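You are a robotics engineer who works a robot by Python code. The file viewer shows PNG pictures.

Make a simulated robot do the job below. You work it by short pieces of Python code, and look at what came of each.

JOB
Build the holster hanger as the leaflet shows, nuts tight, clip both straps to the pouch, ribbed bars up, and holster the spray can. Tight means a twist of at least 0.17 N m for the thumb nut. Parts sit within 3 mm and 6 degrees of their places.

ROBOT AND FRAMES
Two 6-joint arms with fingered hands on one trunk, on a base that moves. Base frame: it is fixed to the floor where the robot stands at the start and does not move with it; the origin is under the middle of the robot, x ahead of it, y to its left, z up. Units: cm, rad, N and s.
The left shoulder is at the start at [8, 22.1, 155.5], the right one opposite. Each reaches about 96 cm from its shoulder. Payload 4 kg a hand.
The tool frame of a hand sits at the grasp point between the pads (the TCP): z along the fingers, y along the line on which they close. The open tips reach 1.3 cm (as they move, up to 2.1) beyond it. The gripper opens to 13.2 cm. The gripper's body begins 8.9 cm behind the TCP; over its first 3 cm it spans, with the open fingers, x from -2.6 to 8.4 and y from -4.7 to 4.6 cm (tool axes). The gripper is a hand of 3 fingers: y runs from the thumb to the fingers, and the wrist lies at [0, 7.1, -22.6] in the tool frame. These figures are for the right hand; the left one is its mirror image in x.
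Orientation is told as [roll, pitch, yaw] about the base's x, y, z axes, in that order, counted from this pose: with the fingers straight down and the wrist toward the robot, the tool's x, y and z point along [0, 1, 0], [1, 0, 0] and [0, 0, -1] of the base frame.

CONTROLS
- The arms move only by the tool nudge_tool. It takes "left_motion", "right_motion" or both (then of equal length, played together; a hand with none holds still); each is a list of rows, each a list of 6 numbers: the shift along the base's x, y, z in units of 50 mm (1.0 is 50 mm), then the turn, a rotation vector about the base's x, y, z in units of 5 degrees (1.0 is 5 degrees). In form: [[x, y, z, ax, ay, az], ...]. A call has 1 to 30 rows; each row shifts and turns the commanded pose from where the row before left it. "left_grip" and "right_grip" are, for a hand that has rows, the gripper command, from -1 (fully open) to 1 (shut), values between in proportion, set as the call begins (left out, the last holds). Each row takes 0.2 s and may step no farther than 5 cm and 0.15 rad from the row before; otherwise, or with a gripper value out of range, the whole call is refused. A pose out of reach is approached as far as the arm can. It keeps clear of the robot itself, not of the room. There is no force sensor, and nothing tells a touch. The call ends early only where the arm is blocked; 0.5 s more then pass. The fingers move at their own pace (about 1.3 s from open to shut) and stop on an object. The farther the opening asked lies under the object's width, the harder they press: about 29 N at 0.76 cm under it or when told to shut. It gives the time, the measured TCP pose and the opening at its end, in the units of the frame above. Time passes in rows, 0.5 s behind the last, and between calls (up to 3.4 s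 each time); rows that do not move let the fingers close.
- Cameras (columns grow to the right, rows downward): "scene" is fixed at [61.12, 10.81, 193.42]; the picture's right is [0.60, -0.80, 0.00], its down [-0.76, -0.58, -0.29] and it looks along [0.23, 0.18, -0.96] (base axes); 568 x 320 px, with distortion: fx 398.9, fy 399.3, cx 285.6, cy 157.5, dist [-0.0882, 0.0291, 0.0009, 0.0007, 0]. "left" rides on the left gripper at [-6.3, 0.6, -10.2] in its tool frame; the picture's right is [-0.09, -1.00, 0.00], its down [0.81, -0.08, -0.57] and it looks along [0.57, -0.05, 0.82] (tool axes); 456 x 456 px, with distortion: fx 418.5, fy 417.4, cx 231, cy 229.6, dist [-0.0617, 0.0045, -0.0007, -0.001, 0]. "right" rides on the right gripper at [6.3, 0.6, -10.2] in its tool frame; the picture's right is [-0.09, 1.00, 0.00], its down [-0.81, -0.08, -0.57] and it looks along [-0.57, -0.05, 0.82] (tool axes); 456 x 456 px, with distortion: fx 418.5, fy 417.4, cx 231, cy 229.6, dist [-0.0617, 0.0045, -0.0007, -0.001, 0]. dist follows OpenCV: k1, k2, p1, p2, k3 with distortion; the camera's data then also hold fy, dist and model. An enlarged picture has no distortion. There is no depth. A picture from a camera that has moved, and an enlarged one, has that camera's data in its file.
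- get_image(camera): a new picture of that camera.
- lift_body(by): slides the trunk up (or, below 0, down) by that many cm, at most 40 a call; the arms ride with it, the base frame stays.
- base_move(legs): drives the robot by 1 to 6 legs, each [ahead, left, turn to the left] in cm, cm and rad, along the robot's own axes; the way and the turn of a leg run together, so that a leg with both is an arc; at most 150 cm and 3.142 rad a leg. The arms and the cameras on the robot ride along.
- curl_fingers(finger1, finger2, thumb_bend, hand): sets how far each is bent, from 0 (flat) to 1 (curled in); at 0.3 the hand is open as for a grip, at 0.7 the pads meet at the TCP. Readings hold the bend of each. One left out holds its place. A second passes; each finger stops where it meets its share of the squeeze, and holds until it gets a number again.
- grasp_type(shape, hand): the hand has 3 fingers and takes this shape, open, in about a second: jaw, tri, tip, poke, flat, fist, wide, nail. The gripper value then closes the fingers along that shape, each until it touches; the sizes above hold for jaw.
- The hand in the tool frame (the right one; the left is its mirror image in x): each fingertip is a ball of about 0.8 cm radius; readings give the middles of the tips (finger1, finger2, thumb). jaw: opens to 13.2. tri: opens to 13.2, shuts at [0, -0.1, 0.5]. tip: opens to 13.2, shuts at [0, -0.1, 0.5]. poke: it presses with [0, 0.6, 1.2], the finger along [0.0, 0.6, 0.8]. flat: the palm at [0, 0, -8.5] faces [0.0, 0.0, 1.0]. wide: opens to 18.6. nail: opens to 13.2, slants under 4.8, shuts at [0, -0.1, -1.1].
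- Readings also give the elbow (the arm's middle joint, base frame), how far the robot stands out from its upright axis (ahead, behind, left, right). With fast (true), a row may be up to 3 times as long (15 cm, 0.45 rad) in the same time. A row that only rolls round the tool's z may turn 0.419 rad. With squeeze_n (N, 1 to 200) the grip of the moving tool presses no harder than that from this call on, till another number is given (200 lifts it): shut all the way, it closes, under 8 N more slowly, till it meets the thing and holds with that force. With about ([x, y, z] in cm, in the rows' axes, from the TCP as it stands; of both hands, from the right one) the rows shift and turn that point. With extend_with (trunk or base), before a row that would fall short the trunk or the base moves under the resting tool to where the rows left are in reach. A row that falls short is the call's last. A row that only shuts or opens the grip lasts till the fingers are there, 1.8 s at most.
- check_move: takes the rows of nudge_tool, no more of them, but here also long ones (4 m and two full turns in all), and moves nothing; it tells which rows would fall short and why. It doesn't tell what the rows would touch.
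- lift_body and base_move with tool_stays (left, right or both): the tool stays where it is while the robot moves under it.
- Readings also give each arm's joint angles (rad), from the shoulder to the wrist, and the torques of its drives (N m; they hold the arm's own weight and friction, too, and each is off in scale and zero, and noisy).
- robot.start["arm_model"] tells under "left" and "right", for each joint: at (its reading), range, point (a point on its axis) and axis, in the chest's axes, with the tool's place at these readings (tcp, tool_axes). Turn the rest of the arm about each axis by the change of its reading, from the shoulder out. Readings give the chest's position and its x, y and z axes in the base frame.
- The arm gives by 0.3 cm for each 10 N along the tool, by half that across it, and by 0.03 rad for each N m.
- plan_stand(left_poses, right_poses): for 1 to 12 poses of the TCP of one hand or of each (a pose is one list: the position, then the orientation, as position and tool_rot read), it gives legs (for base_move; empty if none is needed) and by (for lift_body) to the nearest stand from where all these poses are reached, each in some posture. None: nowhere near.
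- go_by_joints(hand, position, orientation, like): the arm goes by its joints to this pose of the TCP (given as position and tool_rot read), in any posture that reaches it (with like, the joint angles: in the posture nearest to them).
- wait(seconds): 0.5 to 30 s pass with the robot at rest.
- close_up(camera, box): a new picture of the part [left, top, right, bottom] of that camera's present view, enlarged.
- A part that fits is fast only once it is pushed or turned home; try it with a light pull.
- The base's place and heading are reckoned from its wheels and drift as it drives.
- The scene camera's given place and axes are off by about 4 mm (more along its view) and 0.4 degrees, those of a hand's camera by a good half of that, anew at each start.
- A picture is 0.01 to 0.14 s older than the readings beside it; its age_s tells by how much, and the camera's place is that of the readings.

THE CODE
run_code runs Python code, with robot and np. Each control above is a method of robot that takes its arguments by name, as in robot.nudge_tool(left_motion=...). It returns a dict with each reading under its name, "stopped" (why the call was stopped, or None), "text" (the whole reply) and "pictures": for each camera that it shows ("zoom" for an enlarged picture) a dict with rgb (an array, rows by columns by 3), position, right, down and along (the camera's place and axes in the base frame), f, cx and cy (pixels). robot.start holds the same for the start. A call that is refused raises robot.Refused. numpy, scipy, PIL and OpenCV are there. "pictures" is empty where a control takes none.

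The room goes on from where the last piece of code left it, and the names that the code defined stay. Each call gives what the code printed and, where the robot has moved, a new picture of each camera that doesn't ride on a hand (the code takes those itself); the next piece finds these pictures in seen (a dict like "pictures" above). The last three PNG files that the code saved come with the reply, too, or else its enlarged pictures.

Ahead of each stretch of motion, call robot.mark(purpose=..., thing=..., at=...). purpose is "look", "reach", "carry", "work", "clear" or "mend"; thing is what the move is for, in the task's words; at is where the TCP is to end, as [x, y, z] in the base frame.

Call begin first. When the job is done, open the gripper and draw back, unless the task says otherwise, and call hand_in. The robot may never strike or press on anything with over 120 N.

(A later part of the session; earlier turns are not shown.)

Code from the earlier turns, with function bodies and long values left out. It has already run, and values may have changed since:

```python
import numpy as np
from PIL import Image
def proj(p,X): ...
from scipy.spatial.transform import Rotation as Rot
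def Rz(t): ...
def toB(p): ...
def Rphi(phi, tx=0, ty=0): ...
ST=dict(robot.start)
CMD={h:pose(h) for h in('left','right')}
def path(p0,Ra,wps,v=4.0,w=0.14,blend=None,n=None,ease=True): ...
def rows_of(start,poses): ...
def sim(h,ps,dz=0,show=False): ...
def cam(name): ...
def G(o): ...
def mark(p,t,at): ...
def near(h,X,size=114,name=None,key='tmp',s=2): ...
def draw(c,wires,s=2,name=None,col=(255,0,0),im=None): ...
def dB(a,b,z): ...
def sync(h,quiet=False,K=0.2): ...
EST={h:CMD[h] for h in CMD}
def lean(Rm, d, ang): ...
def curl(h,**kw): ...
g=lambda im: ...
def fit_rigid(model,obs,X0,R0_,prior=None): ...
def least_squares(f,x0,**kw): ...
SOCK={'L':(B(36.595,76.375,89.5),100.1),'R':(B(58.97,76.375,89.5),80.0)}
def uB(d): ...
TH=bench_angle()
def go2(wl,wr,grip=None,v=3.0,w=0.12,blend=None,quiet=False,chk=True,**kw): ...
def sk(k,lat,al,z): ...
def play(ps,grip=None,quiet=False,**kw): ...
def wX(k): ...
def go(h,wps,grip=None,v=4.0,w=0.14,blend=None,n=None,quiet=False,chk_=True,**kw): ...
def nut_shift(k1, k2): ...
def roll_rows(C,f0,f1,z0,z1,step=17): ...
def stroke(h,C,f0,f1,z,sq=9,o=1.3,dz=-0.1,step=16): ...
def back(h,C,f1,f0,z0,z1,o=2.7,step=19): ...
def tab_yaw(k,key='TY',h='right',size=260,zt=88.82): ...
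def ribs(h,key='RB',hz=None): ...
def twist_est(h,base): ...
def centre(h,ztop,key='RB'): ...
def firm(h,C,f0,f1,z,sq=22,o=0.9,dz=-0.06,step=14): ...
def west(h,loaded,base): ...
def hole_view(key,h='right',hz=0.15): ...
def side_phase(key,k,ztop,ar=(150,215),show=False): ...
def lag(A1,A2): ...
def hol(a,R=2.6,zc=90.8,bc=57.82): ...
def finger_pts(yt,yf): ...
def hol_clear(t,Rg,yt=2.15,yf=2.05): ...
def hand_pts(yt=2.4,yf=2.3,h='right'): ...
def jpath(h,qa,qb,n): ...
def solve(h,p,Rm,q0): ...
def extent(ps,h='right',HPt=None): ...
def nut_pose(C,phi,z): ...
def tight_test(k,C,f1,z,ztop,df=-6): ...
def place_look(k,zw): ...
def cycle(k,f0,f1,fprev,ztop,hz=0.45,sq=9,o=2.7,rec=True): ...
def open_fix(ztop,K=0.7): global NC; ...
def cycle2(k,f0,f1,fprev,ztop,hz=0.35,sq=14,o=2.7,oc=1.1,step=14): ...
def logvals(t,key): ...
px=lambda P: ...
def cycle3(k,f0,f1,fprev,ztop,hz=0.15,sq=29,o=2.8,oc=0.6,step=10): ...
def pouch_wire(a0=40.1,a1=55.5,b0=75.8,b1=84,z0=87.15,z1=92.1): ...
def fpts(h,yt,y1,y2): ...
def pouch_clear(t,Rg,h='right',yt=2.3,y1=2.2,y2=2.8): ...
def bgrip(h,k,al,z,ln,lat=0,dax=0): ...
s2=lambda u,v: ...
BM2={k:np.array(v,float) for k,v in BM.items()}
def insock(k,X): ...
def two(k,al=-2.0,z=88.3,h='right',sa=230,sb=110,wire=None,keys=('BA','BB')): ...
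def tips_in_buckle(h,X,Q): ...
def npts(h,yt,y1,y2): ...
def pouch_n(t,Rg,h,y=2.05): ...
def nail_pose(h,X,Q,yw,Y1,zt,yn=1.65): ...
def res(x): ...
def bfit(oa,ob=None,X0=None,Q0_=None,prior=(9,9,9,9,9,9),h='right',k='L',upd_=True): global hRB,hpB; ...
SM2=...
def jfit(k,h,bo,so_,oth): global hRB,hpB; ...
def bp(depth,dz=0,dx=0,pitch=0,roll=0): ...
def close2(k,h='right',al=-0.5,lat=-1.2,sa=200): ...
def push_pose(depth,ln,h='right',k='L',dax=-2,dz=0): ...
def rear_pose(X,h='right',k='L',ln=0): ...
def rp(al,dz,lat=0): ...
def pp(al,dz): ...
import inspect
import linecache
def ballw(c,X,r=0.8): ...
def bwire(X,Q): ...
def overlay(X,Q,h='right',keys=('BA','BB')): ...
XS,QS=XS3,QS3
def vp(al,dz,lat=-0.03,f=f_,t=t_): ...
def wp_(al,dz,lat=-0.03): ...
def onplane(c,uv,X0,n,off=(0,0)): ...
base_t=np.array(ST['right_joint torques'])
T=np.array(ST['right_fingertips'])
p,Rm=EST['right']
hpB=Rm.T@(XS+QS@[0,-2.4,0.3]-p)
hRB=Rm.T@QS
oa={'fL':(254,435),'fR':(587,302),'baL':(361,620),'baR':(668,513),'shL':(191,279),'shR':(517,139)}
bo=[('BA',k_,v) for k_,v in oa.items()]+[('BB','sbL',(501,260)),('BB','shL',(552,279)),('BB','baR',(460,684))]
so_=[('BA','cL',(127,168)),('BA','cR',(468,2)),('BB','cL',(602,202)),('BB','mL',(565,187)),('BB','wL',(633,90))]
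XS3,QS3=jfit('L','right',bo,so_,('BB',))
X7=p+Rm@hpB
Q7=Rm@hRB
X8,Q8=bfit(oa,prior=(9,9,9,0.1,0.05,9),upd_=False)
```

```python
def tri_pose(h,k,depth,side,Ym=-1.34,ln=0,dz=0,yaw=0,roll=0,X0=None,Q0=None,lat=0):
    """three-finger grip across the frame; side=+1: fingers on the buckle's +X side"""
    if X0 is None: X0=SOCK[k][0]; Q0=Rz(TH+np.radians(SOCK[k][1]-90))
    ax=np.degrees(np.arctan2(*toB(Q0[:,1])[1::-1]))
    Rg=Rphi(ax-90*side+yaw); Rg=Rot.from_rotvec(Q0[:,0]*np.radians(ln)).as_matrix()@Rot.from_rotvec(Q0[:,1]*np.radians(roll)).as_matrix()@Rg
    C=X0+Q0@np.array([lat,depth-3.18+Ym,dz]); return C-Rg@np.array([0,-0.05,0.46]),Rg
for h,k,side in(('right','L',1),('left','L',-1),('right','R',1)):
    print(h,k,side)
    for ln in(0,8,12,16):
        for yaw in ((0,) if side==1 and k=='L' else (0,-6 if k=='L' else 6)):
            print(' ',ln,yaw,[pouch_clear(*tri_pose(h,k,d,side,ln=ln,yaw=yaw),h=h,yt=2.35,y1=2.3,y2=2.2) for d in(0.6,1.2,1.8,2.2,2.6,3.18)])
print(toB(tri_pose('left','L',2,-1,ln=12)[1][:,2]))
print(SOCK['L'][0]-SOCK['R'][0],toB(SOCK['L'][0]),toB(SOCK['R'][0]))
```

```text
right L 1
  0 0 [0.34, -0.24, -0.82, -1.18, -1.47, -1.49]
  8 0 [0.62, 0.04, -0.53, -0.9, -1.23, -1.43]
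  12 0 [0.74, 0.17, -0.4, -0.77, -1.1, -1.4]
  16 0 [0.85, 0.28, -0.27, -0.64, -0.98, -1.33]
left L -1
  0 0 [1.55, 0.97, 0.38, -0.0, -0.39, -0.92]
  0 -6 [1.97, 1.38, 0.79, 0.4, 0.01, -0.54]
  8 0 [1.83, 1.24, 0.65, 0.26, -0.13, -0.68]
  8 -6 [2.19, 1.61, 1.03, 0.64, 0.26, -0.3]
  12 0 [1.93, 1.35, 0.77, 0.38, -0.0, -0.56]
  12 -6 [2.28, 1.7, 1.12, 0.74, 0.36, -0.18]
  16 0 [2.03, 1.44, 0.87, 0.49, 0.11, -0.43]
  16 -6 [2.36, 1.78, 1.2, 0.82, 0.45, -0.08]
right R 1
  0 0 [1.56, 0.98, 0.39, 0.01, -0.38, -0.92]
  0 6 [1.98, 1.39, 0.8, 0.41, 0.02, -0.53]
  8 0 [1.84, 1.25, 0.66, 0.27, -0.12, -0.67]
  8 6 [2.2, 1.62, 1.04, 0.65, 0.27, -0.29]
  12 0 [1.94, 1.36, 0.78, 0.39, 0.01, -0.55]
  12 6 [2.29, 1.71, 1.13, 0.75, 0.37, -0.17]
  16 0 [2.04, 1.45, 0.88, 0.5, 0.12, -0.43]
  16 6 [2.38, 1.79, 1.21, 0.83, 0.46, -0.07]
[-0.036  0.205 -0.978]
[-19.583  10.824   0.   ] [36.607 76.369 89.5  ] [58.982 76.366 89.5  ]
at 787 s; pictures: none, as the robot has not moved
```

```python
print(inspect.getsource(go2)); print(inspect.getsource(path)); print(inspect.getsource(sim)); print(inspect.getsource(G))
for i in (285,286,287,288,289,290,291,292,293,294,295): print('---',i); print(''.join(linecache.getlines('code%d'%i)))
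tl,Rl=tri_pose('left','L',0.55,-1,dz=0.5,X0=XS,Q0=QS)
hl=tl+dB(0,-0.1,2.6)
psl=path(*CMD['left'],[(hl+dB(-3,-1,3.5),lean(Rphi(198),198,8),2.0),(hl,Rl)],v=3.0,w=0.12); print(len(psl),extent(psl,'left')); sim('left',psl)
```

```text
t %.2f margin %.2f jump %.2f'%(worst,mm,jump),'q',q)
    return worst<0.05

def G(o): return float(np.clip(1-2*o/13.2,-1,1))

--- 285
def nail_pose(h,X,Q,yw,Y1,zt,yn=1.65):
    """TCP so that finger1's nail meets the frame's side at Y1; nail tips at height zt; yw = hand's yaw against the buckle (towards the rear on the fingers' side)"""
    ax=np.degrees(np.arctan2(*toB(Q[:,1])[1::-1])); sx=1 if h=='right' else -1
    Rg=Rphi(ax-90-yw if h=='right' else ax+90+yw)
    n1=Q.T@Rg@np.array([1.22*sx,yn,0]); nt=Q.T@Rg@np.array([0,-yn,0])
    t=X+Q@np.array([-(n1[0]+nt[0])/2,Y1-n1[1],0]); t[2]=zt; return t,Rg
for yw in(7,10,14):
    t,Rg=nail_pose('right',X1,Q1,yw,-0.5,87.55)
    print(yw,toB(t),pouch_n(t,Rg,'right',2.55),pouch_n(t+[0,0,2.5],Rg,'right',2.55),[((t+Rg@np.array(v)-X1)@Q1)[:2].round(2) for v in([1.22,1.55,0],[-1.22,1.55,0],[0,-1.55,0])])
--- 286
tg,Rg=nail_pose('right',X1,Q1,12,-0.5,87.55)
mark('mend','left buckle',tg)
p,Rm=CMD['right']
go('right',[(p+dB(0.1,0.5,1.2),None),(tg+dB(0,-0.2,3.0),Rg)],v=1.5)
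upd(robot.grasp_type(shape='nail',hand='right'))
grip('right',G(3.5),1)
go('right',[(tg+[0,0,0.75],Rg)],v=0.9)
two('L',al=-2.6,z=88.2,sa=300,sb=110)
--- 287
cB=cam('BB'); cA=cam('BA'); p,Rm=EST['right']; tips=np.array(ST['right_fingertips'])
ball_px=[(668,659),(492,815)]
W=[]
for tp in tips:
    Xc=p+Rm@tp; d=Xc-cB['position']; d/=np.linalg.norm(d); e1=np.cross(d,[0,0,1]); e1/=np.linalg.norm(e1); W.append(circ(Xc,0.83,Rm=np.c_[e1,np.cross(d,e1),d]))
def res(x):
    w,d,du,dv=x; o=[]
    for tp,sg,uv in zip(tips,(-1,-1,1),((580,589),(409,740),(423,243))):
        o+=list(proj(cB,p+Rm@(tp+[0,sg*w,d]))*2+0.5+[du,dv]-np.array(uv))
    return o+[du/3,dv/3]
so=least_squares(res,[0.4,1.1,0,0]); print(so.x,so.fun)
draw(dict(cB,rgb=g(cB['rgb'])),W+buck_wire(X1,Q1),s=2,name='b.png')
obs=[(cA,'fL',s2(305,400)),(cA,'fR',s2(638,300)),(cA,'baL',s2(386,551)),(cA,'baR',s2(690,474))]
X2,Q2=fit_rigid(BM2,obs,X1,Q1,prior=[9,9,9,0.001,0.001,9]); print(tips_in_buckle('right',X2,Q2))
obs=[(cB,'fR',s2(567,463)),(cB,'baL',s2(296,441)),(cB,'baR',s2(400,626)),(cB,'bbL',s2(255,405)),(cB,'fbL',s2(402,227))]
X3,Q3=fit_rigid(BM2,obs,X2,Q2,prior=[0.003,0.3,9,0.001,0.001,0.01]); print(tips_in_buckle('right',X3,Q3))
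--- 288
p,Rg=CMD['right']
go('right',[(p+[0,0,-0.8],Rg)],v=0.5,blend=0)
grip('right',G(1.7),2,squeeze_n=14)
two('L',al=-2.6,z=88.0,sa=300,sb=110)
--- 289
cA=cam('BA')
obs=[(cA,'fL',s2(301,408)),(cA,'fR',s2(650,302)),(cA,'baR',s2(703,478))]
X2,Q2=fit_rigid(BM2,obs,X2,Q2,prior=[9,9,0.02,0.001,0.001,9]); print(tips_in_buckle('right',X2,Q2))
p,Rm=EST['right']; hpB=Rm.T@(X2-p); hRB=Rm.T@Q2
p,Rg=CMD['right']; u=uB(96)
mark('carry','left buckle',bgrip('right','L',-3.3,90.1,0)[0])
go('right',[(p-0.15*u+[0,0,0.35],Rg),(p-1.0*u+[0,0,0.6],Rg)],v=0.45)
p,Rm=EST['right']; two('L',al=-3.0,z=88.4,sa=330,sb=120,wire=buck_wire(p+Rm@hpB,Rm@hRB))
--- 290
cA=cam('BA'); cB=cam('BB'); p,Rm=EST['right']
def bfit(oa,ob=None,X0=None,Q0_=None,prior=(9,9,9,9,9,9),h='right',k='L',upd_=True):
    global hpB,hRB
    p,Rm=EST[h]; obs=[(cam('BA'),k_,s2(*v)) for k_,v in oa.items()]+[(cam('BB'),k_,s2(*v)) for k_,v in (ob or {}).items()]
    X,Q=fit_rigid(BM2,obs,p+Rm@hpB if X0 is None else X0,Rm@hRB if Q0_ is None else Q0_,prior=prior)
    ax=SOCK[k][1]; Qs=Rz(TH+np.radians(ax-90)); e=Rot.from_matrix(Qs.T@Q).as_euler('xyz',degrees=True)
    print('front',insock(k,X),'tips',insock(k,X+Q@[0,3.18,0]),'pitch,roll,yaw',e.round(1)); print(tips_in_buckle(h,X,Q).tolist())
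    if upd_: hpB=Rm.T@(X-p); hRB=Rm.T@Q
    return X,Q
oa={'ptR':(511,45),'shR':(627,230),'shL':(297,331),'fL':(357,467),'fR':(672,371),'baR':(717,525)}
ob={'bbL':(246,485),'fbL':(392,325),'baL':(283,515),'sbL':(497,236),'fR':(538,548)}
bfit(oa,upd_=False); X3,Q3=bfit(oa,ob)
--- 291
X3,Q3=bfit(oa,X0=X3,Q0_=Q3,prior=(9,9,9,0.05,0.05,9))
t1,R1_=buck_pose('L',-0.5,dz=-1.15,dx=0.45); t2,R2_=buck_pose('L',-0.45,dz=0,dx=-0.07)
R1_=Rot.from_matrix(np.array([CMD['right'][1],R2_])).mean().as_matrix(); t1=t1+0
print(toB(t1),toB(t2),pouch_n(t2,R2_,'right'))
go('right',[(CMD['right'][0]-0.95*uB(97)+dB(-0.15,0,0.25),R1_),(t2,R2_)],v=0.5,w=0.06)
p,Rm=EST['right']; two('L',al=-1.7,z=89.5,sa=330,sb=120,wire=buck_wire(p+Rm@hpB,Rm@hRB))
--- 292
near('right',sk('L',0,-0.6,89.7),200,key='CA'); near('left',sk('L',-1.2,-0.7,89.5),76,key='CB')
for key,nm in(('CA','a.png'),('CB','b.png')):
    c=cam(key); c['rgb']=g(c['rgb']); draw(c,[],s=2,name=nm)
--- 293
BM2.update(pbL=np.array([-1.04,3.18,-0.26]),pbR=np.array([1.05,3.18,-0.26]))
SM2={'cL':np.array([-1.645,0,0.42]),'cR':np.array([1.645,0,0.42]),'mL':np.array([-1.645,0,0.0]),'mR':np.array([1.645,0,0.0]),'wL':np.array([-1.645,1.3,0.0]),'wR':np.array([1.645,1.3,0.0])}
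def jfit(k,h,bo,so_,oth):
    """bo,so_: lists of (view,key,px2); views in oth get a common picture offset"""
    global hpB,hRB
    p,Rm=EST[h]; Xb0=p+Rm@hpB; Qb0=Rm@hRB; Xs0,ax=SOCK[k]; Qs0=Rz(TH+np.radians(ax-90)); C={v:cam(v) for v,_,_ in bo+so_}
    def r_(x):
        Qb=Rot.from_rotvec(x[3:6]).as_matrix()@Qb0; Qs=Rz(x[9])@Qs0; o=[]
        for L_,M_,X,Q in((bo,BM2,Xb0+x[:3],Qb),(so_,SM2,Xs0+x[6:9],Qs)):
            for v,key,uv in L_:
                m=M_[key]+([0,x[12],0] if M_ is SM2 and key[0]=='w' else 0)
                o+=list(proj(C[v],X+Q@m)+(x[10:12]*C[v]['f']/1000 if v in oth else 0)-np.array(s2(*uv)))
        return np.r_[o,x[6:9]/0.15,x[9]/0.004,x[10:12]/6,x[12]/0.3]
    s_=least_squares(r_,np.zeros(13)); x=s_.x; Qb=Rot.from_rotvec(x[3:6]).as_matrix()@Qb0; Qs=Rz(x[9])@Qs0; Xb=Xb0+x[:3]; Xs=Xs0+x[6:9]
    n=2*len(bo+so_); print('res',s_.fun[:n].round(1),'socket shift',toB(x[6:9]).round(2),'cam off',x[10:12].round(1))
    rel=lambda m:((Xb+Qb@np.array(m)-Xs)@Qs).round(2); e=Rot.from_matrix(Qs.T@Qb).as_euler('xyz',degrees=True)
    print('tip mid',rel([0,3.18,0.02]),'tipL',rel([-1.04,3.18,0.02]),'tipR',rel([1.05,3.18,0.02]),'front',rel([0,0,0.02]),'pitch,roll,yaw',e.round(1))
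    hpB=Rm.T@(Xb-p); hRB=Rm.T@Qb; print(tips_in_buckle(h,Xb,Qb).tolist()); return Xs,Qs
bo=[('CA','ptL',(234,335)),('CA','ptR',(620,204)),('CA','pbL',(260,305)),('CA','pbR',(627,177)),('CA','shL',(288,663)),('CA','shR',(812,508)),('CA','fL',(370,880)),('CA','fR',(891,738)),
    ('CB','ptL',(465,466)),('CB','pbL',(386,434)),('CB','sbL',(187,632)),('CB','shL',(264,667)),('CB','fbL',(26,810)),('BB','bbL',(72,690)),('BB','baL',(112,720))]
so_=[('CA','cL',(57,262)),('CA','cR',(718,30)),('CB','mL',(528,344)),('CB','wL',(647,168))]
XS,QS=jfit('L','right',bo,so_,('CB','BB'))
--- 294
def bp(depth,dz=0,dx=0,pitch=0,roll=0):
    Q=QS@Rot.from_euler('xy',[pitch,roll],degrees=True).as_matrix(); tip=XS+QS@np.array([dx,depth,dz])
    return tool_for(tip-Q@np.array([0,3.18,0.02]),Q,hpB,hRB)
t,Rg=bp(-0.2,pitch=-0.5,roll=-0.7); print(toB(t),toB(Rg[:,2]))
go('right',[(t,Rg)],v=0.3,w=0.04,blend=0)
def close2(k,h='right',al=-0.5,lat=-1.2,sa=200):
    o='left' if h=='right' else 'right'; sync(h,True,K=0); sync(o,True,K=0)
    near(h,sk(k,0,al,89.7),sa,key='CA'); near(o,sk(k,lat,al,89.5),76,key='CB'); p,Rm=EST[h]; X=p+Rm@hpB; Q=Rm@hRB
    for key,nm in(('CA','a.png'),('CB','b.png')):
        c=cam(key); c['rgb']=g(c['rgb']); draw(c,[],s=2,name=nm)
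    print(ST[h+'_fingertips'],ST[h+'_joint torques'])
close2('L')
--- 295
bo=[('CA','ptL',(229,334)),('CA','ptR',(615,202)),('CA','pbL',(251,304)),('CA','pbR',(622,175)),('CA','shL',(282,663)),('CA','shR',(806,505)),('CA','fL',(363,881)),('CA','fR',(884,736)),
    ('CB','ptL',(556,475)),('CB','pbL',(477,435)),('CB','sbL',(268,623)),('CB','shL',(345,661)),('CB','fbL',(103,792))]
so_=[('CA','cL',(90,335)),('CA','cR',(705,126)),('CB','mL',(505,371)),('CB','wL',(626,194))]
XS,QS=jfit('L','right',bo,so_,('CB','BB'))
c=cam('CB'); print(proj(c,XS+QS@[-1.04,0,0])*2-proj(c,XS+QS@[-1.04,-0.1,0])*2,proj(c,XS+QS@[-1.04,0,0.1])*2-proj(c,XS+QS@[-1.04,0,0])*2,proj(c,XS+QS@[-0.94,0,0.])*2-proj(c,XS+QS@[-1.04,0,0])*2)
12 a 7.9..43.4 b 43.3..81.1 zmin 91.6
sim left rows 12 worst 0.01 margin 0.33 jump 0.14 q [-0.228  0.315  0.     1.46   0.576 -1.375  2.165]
at 787 s; pictures: none, as the robot has not moved
```

```python
XR0=sk('R',0,-1.6,87.45); QR0=Rz(TH+np.radians(-10))
for yw in (-6,0,6,12):
    t,Rg=nail_pose('right',XR0,QR0,yw,-0.5,87.5); print(yw,toB(t),pouch_n(t,Rg,'right',2.55),pouch_n(t,Rg,'right',1.9),[((t+Rg@np.array(v)-XR0)@QR0)[:2].round(2) for v in([1.22,1.55,0],[-1.22,1.55,0],[0,-1.55,0])])
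```

```text
-6 [58.439 72.922 87.5  ] 1.28 1.33 [array([ 1.48, -0.51]), array([ 1.73, -2.94]), array([-1.48, -2.05])]
0 [58.405 73.096 87.5  ] 0.42 0.53 [array([ 1.55, -0.5 ]), array([ 1.55, -2.94]), array([-1.55, -1.72])]
6 [58.374 73.284 87.5  ] -0.45 -0.27 [array([ 1.61, -0.49]), array([ 1.35, -2.92]), array([-1.61, -1.38])]
12 [58.345 73.482 87.5  ] -1.31 -1.07 [array([ 1.64, -0.48]), array([ 1.14, -2.87]), array([-1.64, -1.03])]
at 787 s; pictures: none, as the robot has not moved
```

```python
mark('mend','left buckle',tl)
curl('right',finger1=0.585,thumb_bend=0.575)
p,Rg=CMD['right']; tR,RR=nail_pose('right',XR0,QR0,-3,0.1,95.0)
wr=[(p+dB(0.05,-0.1,2.2),Rg,1.3),(p+dB(1.5,-0.3,5.0),Rg,2.2),(tR+dB(-6,-0.8,0.8),RR),(tR,RR)]
psr=path(*CMD['right'],wr,v=3.5); pl,Rl0=CMD['left']
psl=[(pl,Rl0)]*3+path(pl,Rl0,[(hl+dB(-3,-1,3.5),lean(Rphi(198),198,8),2.4),(hl,Rl,1.6)],v=3.0,w=0.13)
n=max(len(psl),len(psr)); ext=lambda L:L+[L[-1]]*(n-len(L)); psl,psr=ext(psl),ext(psr)
HL=hand_pts(3.3,3.3,'left'); HR=hand_pts(3,3,'right')
def gap2(a,b,HL=HL,HR=HR):
    A=a[0]+HL[:,:3]@a[1].T; Bq=b[0]+HR[:,:3]@b[1].T
    return float((np.linalg.norm(A[:,None]-Bq[None],axis=2)-HL[:,3,None]-HR[None,:,3]).min())
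print([round(gap2(a,b),1) for a,b in zip(psl,psr)],sim('left',psl),sim('right',psr))
print(robot.check_move(left_motion=rows_of(CMD['left'],psl),right_motion=rows_of(CMD['right'],psr))['text'])
```

```text
open 4.47 bend [0.58, 0.53, 0.57] tips [[1.23, 2.73, 0.5], [-1.25, 3.62, 0.53], [-0.02, -3.08, 0.41]]
sim left rows 16 worst 0.01 margin 0.33 jump 0.15 q [-0.232  0.312  0.     1.462  0.575 -1.373  2.167]
sim right rows 16 worst 0.00 margin 0.26 jump 0.06 q [ 0.028  0.509  0.     1.219  0.708 -1.748  1.607]
[6.2, 6.3, 6.8, 6.8, 7.5, 9.0, 10.5, 11.9, 13.2, 14.0, 13.3, 11.6, 10.1, 8.9, 8.0, 7.7] True True
every row is in reach
left fingertips at the last pose, as now bent (base frame): [[61.0, 49.0, 92.5], [60.2, 46.7, 92.5], [74.7, 43.1, 92.6]]
right fingertips at the last pose, as now bent (base frame): [[89.8, 35.4, 94.6], [89.1, 33.0, 94.5], [84.3, 37.9, 94.7]]
at 788 s; pictures: scene
```

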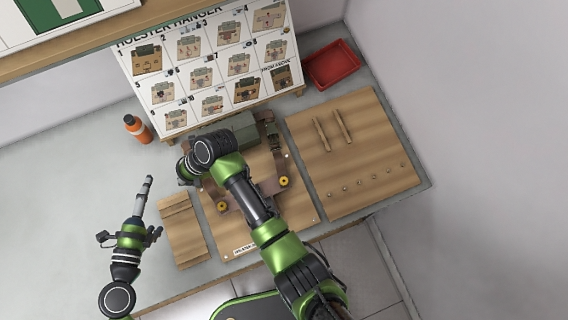

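```python
play({'left':psl,'right':psr},{'left':G(4.8)},quiet=True); sync('left'); sync('right')
def one(k,h,al=-2.2,z=89.5,sa=300,key='BA',name='a.png',wire=None):
    sync(h,True,K=0); near(h,sk(k,0,al,z),sa,key=key); c=cam(key); c['rgb']=g(c['rgb']); draw(c,wire or [],s=2,name=name); print(ST[h+'_fingertips'],ST[h+'_joint torques'])
one('L','left',al=-2.0,sa=260); one('R','right',al=-1.5,z=88.2,sa=200,key='RA',name='b.png')
```

```text
left at [37.258 72.503 92.955] phi -169.7 miss [0.059 0.107 0.036] (cam-tcp [ 0.109 -0.001  0.028] ) rot [ 0.003 -0.001  0.   ] open 4.87 chest 146.7
right at [58.54  73.611 94.995] phi -6.9 miss [ 0.069  0.065 -0.026] (cam-tcp [ 0.058  0.073 -0.091] ) rot [-0.003 -0.002  0.002] open 4.46 chest 146.7
[[-1.23, 3.06, 0.47], [1.19, 3.2, 0.44], [-0.03, -3.34, 0.39]] [0.36, 15.82, -3.15, 9.26, 0.68, 0.2, -0.01]
[[1.23, 2.73, 0.5], [-1.25, 3.62, 0.53], [-0.02, -3.08, 0.41]] [-1.62, 19.7, 0.18, 9.13, 0.73, 0.1, 0.53]
at 792 s; pictures: scene, a.png, b.png
```

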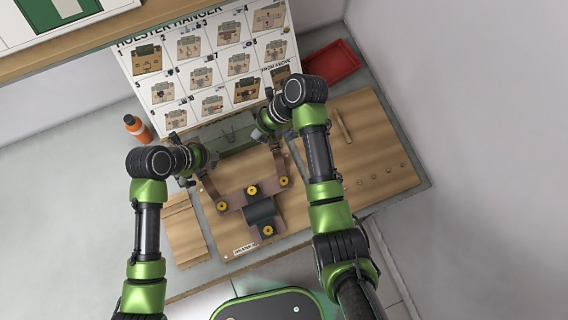

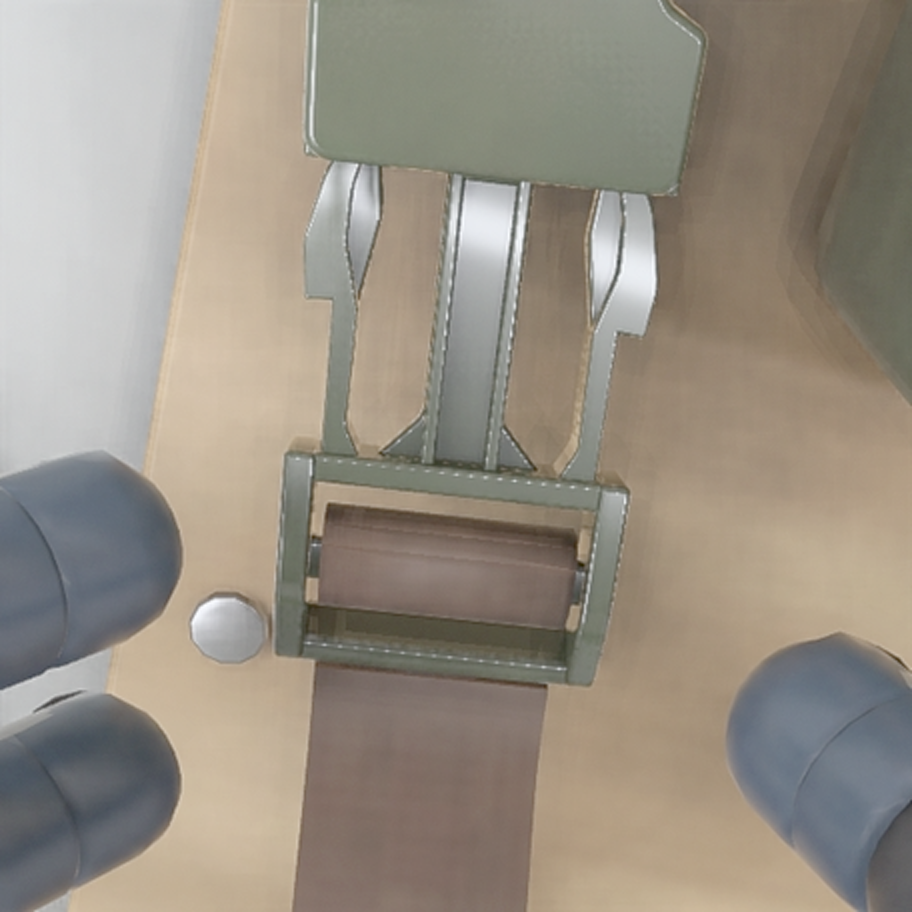

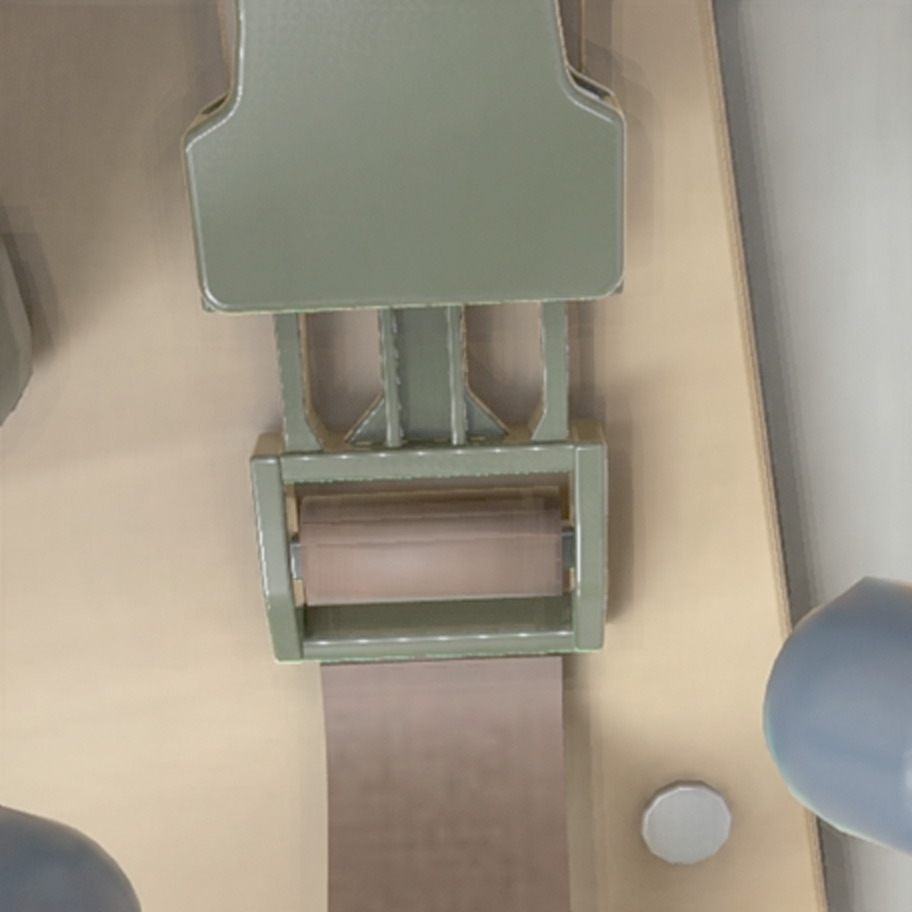

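```python
def ofit(k,h,oa,os_,X0,Q0,view='BA',pr=(9,9,9,0.15,0.05,9),dzs=0.12):
    """buckle and socket from the hand's own picture; the prong tips are tied to the slot"""
    c=cam(view); Xs0,ax=SOCK[k]; Qs0=Rz(TH+np.radians(ax-90))
    def r_(x):
        Qb=Q0@Rot.from_rotvec(x[3:6]).as_matrix(); Xb=X0+x[:3]; Qs=Rz(x[9])@Qs0; Xs=Xs0+x[6:9]; o=[]
        for key,uv in oa.items(): o+=list(proj(c,Xb+Qb@BM2[key])-np.array(s2(*uv)))
        for key,uv in os_.items(): o+=list(proj(c,Xs+Qs@SM2[key])-np.array(s2(*uv)))
        tip=(Xb+Qb@np.array([0,2.9,0.02])-Xs)@Qs
        return np.r_[np.array(o)/0.8,x[6:9]/0.2,x[9]/0.005,x[3]/pr[3],x[4]/pr[4],tip[2]/dzs]
    s_=least_squares(r_,np.zeros(10)); x=s_.x; Qb=Q0@Rot.from_rotvec(x[3:6]).as_matrix(); Xb=X0+x[:3]; Qs=Rz(x[9])@Qs0; Xs=Xs0+x[6:9]
    rel=lambda m:((Xb+Qb@np.array(m)-Xs)@Qs).round(2); e=Rot.from_matrix(Qs.T@Qb).as_euler('xyz',degrees=True)
    print('res',(s_.fun[:2*(len(oa)+len(os_))]*0.8).round(1),'socket',toB(Xs).round(2))
    print('tip',rel([0,3.18,0.02]),'front',rel([0,0,0]),'rear',rel([0,-2.14,0]),'pitch,roll,yaw',e.round(1)); print(tips_in_buckle(h,Xb,Qb).tolist())
    return Xb,Qb,Xs,Qs
oa={'fL':(285,454),'fR':(630,491),'baL':(274,657),'baR':(594,686),'shL':(304,297),'shR':(645,336)}
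Xb,Qb,XSl,QSl=ofit('L','left',oa,{'cL':(308,152),'cR':(679,192)},XS+QS@[0,-2.6,0.3],QS)
_=bfit(oa,X0=Xb,Q0_=Qb,prior=(9,9,9,0.1,0.05,9),h='left',upd_=False)
obs=[(cam('RA'),k_,s2(*v)) for k_,v in {'fL':(250,457),'fR':(606,443),'baL':(276,662),'baR':(604,650),'fbL':(259,433),'fbR':(601,420)}.items()]
XR1,QR1=fit_rigid(BM2,obs,XR0,QR0,prior=[9,9,9,0.01,0.01,9]); print(insock('R',XR1))
```

```text
res [-0.   0.2  0.  -0.3  0.3 -0.3 -0.6  0.6  0.5  0.3 -0.2 -0.5 -0.5 -0.   0.6  0.1] socket [36.55 76.35 89.4 ]
tip [-0.03  0.52  0.1 ] front [-0.05 -2.63  0.51] rear [-0.06 -4.75  0.8 ] pitch,roll,yaw [-7.8 -0.5 -0.3]
[[-2.98, -0.42, 2.57], [-3.09, -2.83, 2.26], [3.43, -1.55, 2.45]]
pos [36.966 73.757 89.94 ] rot deg [-7.234 -1.068  9.765] res [-0.2  0.3  0.2 -0.2  0.2 -0.4 -0.5  0.4  0.2  0.3  0.1 -0.5]
front [-0.1  -2.64 89.94] tips [-0.09  0.52 89.54] pitch,roll,yaw [-7.3 -0.4 -0.3]
[[-2.98, -0.41, 2.54], [-3.09, -2.82, 2.25], [3.43, -1.54, 2.43]]
pos [58.349 74.666 87.525] rot deg [ -0.263  -0.026 -10.051] res [ 0.5  0.7 -0.2  0.6 -0.3  0.5 -0.3  0.4  0.3 -0.9 -0.1 -1.3]
[-0.33 -1.78 87.53]
at 792 s; pictures: none, as the robot has not moved
```

```python
def grip3(h,Xb,Qb,side,Ym=-1.27,Z=0.03,rel=4.5,yaw=0):
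    """three-finger grip pose on the buckle; rel = hand's lean back against the buckle"""
    ax=np.degrees(np.arctan2(*toB(Qb[:,1])[1::-1])); pit=np.degrees(np.arcsin(Qb[2,1])); ex=uB(ax-90)
    Rg=Rot.from_rotvec(ex*np.radians(pit+rel)).as_matrix()@Rphi(ax-90*side+yaw)
    return Xb+Qb@np.array([0,Ym,Z])-Rg@np.array([0,-0.07,0.45]),Rg
tg,Rg=grip3('left',Xb,Qb,-1); print(toB(tg),toB(Rg[:,2]),pouch_clear(tg,Rg,'left',3.35,3.1,3.2))
mark('reach','left buckle',tg)
go('left',[(tg+[0,0,1.0],Rg),(tg,Rg)],v=0.8,blend=0)
one('L','left',al=-2.3,z=89.8,sa=330)
```

```text
[37.108 72.521 90.56 ] [ 0.01  -0.056 -0.998] 1.4
left at [37.101 72.537 90.569] phi -170.1 miss [-0.039  0.079  0.047] (cam-tcp [ 0.335  0.042 -0.106] ) rot [ 0.    -0.002  0.003] open 4.87 chest 146.7
[[-1.23, 3.06, 0.47], [1.19, 3.2, 0.44], [-0.03, -3.34, 0.39]] [-0.41, 16.23, -3.21, 8.68, 0.72, 0.28, -0.06]
at 794 s; pictures: scene, a.png
```

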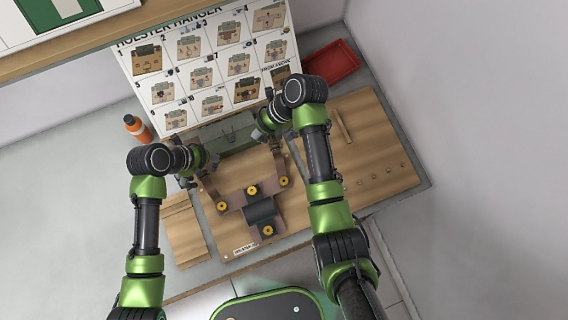

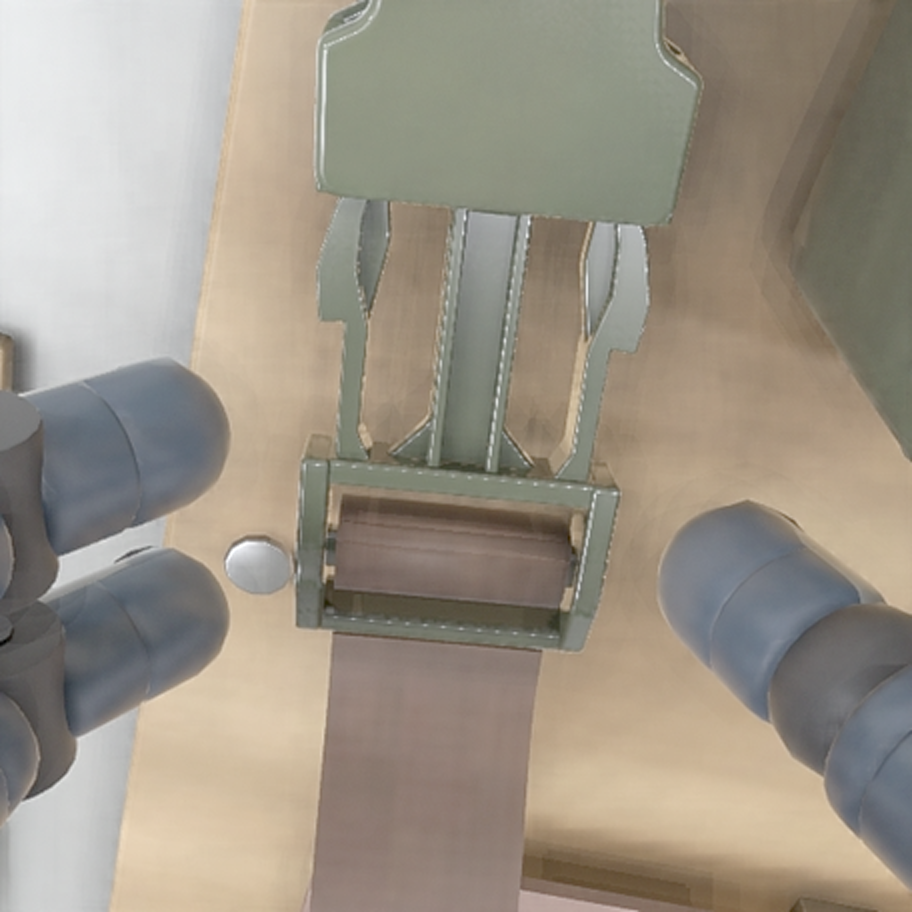

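```python
oa={'fL':(301,459),'fR':(620,488),'baL':(295,627),'baR':(582,652),'shL':(318,320),'shR':(637,352),'fbL':(309,434),'fbR':(607,462)}
Xb,Qb,XSl,QSl=ofit('L','left',oa,{'cL':(319,189),'cR':(672,221)},Xb,Qb)
_=bfit(oa,X0=Xb,Q0_=Qb,prior=(9,9,9,0.1,0.05,9),h='left',upd_=False)
p,Rm=EST['left']; T=p+np.array(ST['left_fingertips'])@Rm.T; c=cam('BA'); c['rgb']=g(c['rgb']); draw(c,[ballw(c,x) for x in T]+bwire(Xb,Qb),s=2,name='a.png');
```

```text
res [ 0.5  0.3 -0.4  0.6 -0.1  0.9 -0.2  0.5  0.5 -0.  -1.  -0.1  0.1 -1.1  0.5 -1.  -0.3 -0.2  0.3  0.3] socket [36.56 76.33 89.44]
tip [-0.02  0.5   0.04] front [-0.06 -2.65  0.49] rear [-0.09 -4.77  0.8 ] pitch,roll,yaw [-8.4 -0.  -0.8]
[[-3.13, -0.02, 0.1], [-3.25, -2.43, -0.09], [3.28, -1.17, 0.09]]
pos [36.965 73.718 89.937] rot deg [-8.256 -0.651  9.387] res [ 0.4  0.3 -0.3  0.6 -0.1  0.9 -0.2  0.4  0.4  0.  -0.8 -0.   0.  -1.2  0.6 -1. ]
front [-0.11 -2.67 89.94] tips [-0.07  0.47 89.48] pitch,roll,yaw [-8.3  0.  -0.7]
[[-3.13, -0.03, 0.08], [-3.25, -2.44, -0.1], [3.28, -1.18, 0.08]]
at 794 s; pictures: a.png
```

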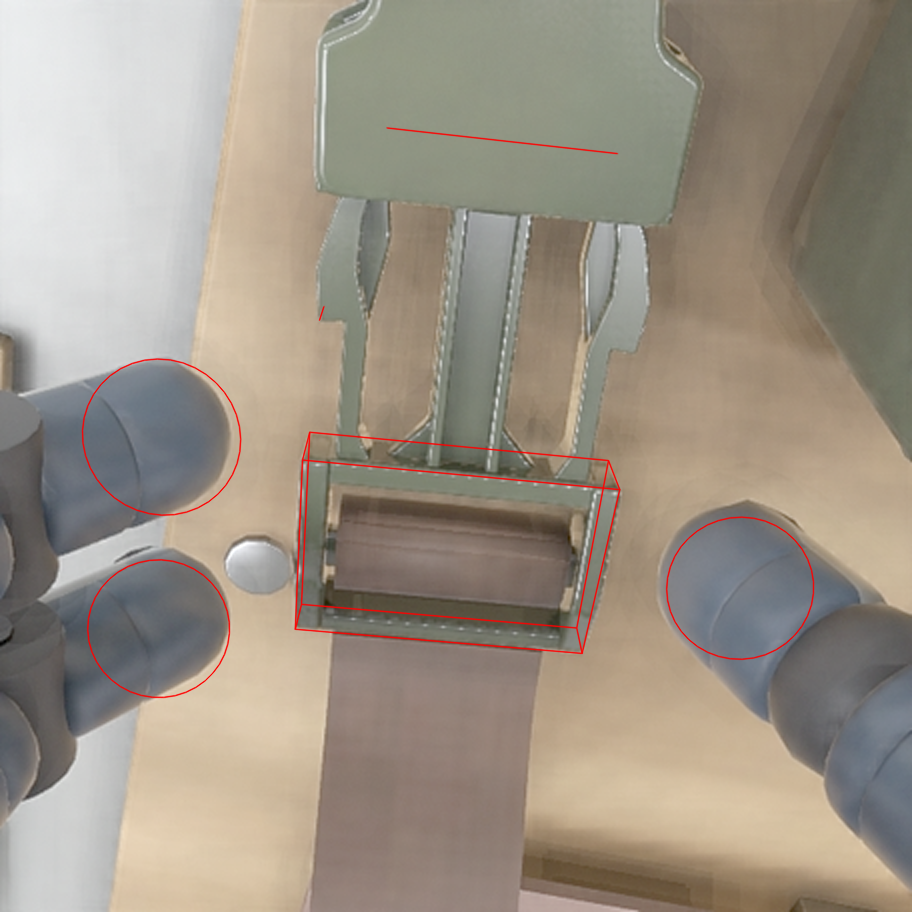

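```python
XS,QS=XSl,QSl; u=QS[:,1]
p,Rg=CMD['left']
play({'left':[(p-0.06*u,Rg)]*2},{'left':G(2.4)},quiet=True,squeeze_n=29); print(ST['left_opening'],ST['left_bend'])
one('L','left',al=-2.3,z=89.8,sa=330)
```

```text
2.83 [0.61, 0.67, 0.62]
[[-1.15, 2.44, 0.48], [1.19, 1.42, 0.28], [0.01, -1.93, 0.25]] [0.64, 16.95, -3.14, 8.93, 0.38, 0.57, -0.23]
at 795 s; pictures: scene, a.png
```

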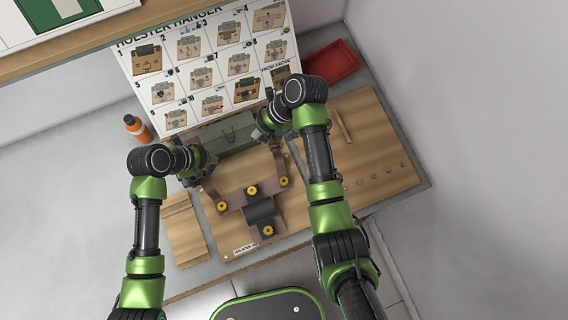

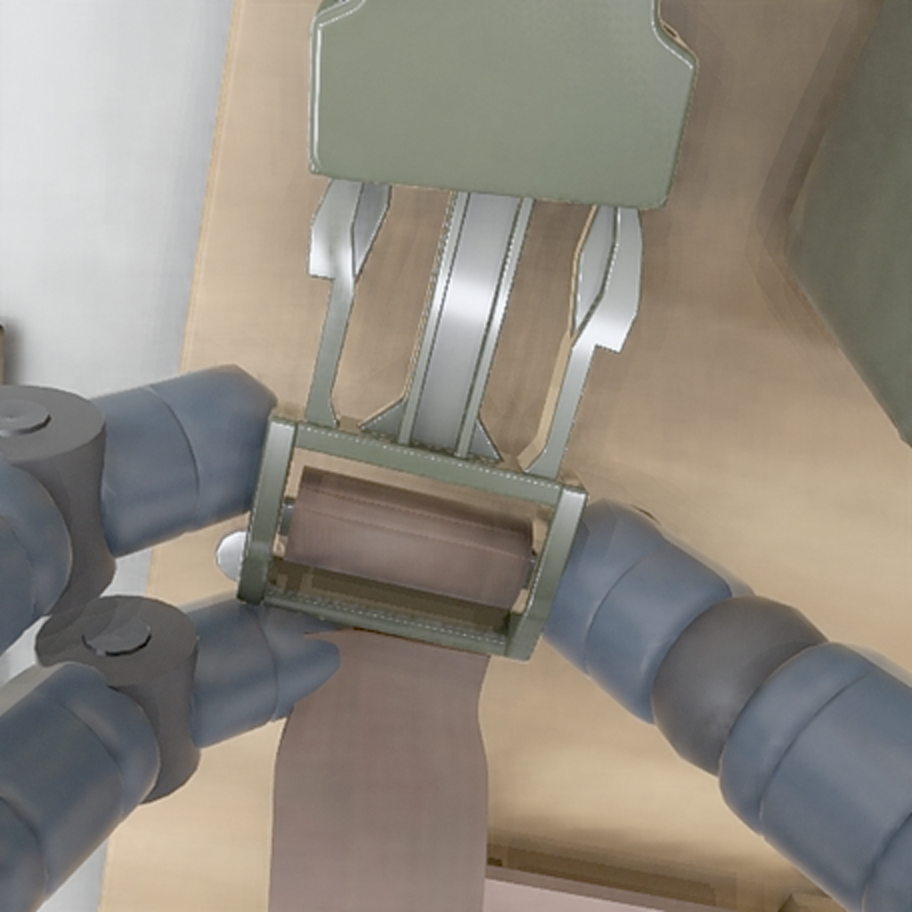

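```python
oa={'fL':(271,417),'fR':(587,491),'baL':(238,602),'baR':(531,661),'shL':(309,274),'shR':(621,353)}
Xb,Qb,XSl,QSl=ofit('L','left',oa,{'cL':(314,171),'cR':(668,205)},Xb,Qb,pr=(9,9,9,0.15,0.15,9))
_=bfit(oa,X0=Xb,Q0_=Qb,prior=(9,9,9,0.1,0.15,9),h='left',upd_=False)
p,Rm=EST['left']; T=p+np.array(ST['left_fingertips'])@Rm.T; print(((T-XSl)@QSl).round(2).tolist())
near('left',sk('L',-0.8,-4.6,90),150,key='CA'); c=cam('CA'); c['rgb']=g(c['rgb']); draw(c,[ballw(c,x) for x in T]+bwire(Xb,Qb),s=2,name='a.png')
r=robot.close_up(camera='scene',box=[165,140,235,200]); Image.fromarray(g(r['pictures']['zoom']['rgb'])).save('b.png')
```

```text
res [ 0.3  0.4  0.8 -0.1 -0.  -0.6 -0.9  0.6 -0.1  0.5 -0.2 -0.8 -0.2 -0.   0.2  0.1] socket [36.59 76.42 89.37]
tip [ 0.14  0.51 -0.04] front [-0.32 -2.56  0.66] rear [-0.63 -4.62  1.15] pitch,roll,yaw [-13.1  -1.9  -8.1]
[[-2.23, -0.61, -0.08], [-0.89, -2.78, -0.29], [2.26, -1.16, -0.05]]
pos [36.726 73.848 90.038] rot deg [-13.055  -2.095   1.762] res [ 0.3  0.4  0.9 -0.1 -0.  -0.6 -0.9  0.6 -0.1  0.5 -0.1 -0.8]
front [-0.32 -2.5  90.04] tips [ 0.14  0.56 89.32] pitch,roll,yaw [-13.1  -1.9  -8.1]
[[-2.23, -0.61, -0.08], [-0.89, -2.78, -0.29], [2.26, -1.16, -0.05]]
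[[-2.61, -2.84, 0.65], [-1.6, -5.17, 0.98], [1.75, -4.0, 0.95]]
at 795 s; pictures: a.png, b.png
```

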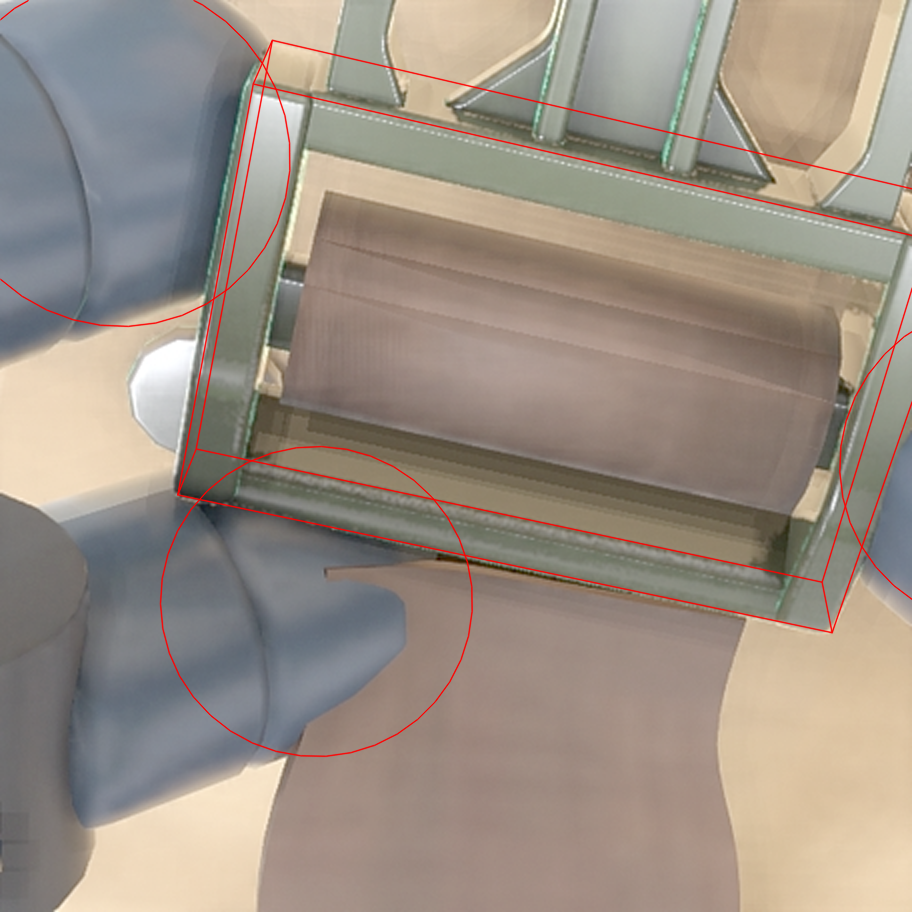

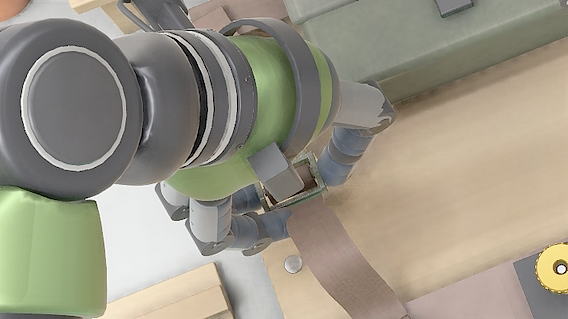

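```python
XS=(XS+XSl)/2
p,Rm=CMD['left']; T=np.array(ST['left_fingertips']); PC=(T[0]+T[2])/2
print(((p+Rm@PC-XS)@QS).round(2))
def lp(al,dz,ln,yaw,lat=0.0):
    Rg=Rot.from_rotvec(QS[:,0]*np.radians(ln)).as_matrix()@Rphi(190.1+yaw); return XS+QS@np.array([lat,al,dz])-Rg@PC,Rg
for al,ln,yaw in((-2.3,6,4),(-2.0,8,4),(-1.7,10,2),(-1.4,12,0),(-0.9,14,-4)): print(al,pouch_clear(*lp(al,0,ln,yaw),'left',1.93,2.44,1.42))
mark('work','left buckle',lp(-1.0,0,10,2)[0])
base_t=np.array(ST['left_joint torques'])
go('left',[lp(-3.35,0.35,0,2,-0.2),lp(-3.15,-0.03,3,4,0.0)],v=0.3,w=0.04,blend=0)
one('L','left',al=-2.2,z=89.5,sa=330); print(west('left',ST['left_joint torques'],base_t))
```

```text
[-0.41 -3.38  0.77]
-2.3 0.45
-2.0 0.22
-1.7 0.13
-1.4 0.03
-0.9 -0.13
left at [37.52  72.76  89.732] phi -165.8 miss [-0.01  -0.034  0.108] (cam-tcp [-0.003 -0.001  0.117] ) rot [0.001 0.001 0.002] open 2.68 chest 146.51
[[-1.17, 2.5, 0.44], [1.28, 1.62, 0.52], [0.01, -1.93, 0.25]] [-1.42, 15.69, -2.84, 9.28, 0.68, 0.85, -0.14]
[ 0.7  -2.59  1.89 -0.02 -0.08 -0.1 ]
at 797 s; pictures: scene, a.png
```

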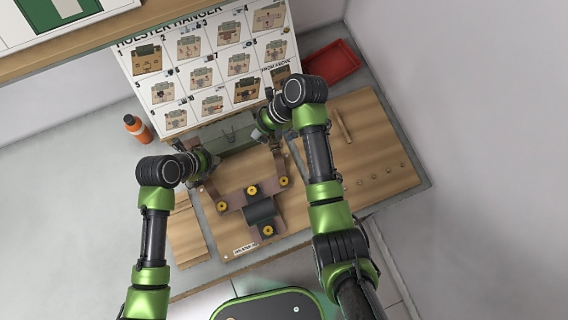

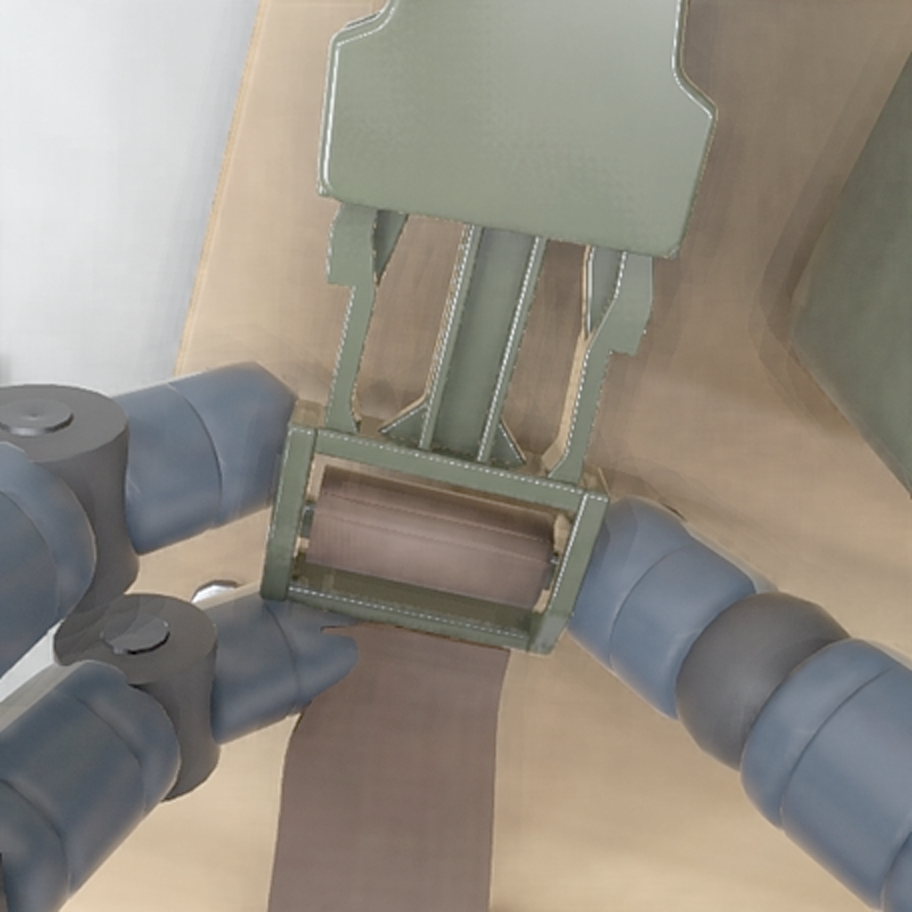

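```python
oa={'fL':(290,424),'fR':(608,497),'baL':(259,598),'baR':(549,656),'shL':(329,280),'shR':(637,354)}
Xb,Qb,XSl,QSl=ofit('L','left',oa,{'cL':(322,191),'cR':(678,254)},XS+QS@[0,-2.3,0],QS,pr=(9,9,9,0.15,0.15,9))
_=bfit(oa,X0=Xb,Q0_=Qb,prior=(9,9,9,0.1,0.15,9),h='left',upd_=False)
p,Rm=EST['left']; T=p+np.array(ST['left_fingertips'])@Rm.T; print(((T-XSl)@QSl).round(2).tolist())
```

```text
res [ 0.3 -0.6 -0.4 -1.8  0.3  0.3 -0.5  0.5 -1.2  0.5  1.5  1.2  0.   0.1 -0.  -0.2] socket [36.61 76.42 89.29]
tip [ 0.14  0.81 -0.12] front [-0.08 -2.36  0.05] rear [-0.23 -4.49  0.17] pitch,roll,yaw [-3.3 -0.2 -4. ]
[[-2.21, -0.56, -0.02], [-0.99, -2.83, -0.36], [2.35, -1.11, 0.08]]
pos [36.943 74.082 89.319] rot deg [-3.637 -0.427  6.043] res [ 0.5 -0.7 -0.5 -1.9  0.4  0.4 -0.6  0.6 -1.1  0.5  1.3  1.2]
front [-0.07 -2.31 89.32] tips [ 0.15  0.85 89.12] pitch,roll,yaw [-3.7 -0.2 -4. ]
[[-2.21, -0.55, 0.0], [-0.99, -2.82, -0.36], [2.35, -1.11, 0.09]]
[[-2.32, -2.76, 0.06], [-1.26, -5.13, -0.15], [2.19, -3.62, 0.2]]
at 797 s; pictures: none, as the robot has not moved
```

```python
go('left',[lp(-2.8,-0.1,4,4,0.05),lp(-2.1,-0.1,6,3,0.05)],v=0.25,w=0.04,blend=0)
one('L','left',al=-1.5,z=89.5,sa=330); print(west('left',ST['left_joint torques'],base_t))
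```

```text
sim left rows 5 worst 0.01 margin 0.79 jump 0.03 q [-0.255  0.282  0.     1.41   0.518 -1.197  2.129]
left at [37.374 73.795 89.607] phi -167.1 miss [-0.028  0.041 -0.015] (cam-tcp [-0.02   0.025 -0.07 ] ) rot [ 0.002 -0.001 -0.004] open 2.1 chest 146.62
[[-1.15, 2.13, 0.64], [1.14, 2.11, 0.72], [0.02, -2.01, 0.39]] [0.31, 18.82, -3.41, 11.58, 1.04, 0.81, -0.18]
[ 0.78 -0.82 -5.59  0.05 -0.01 -0.02]
at 799 s; pictures: scene, a.png
```

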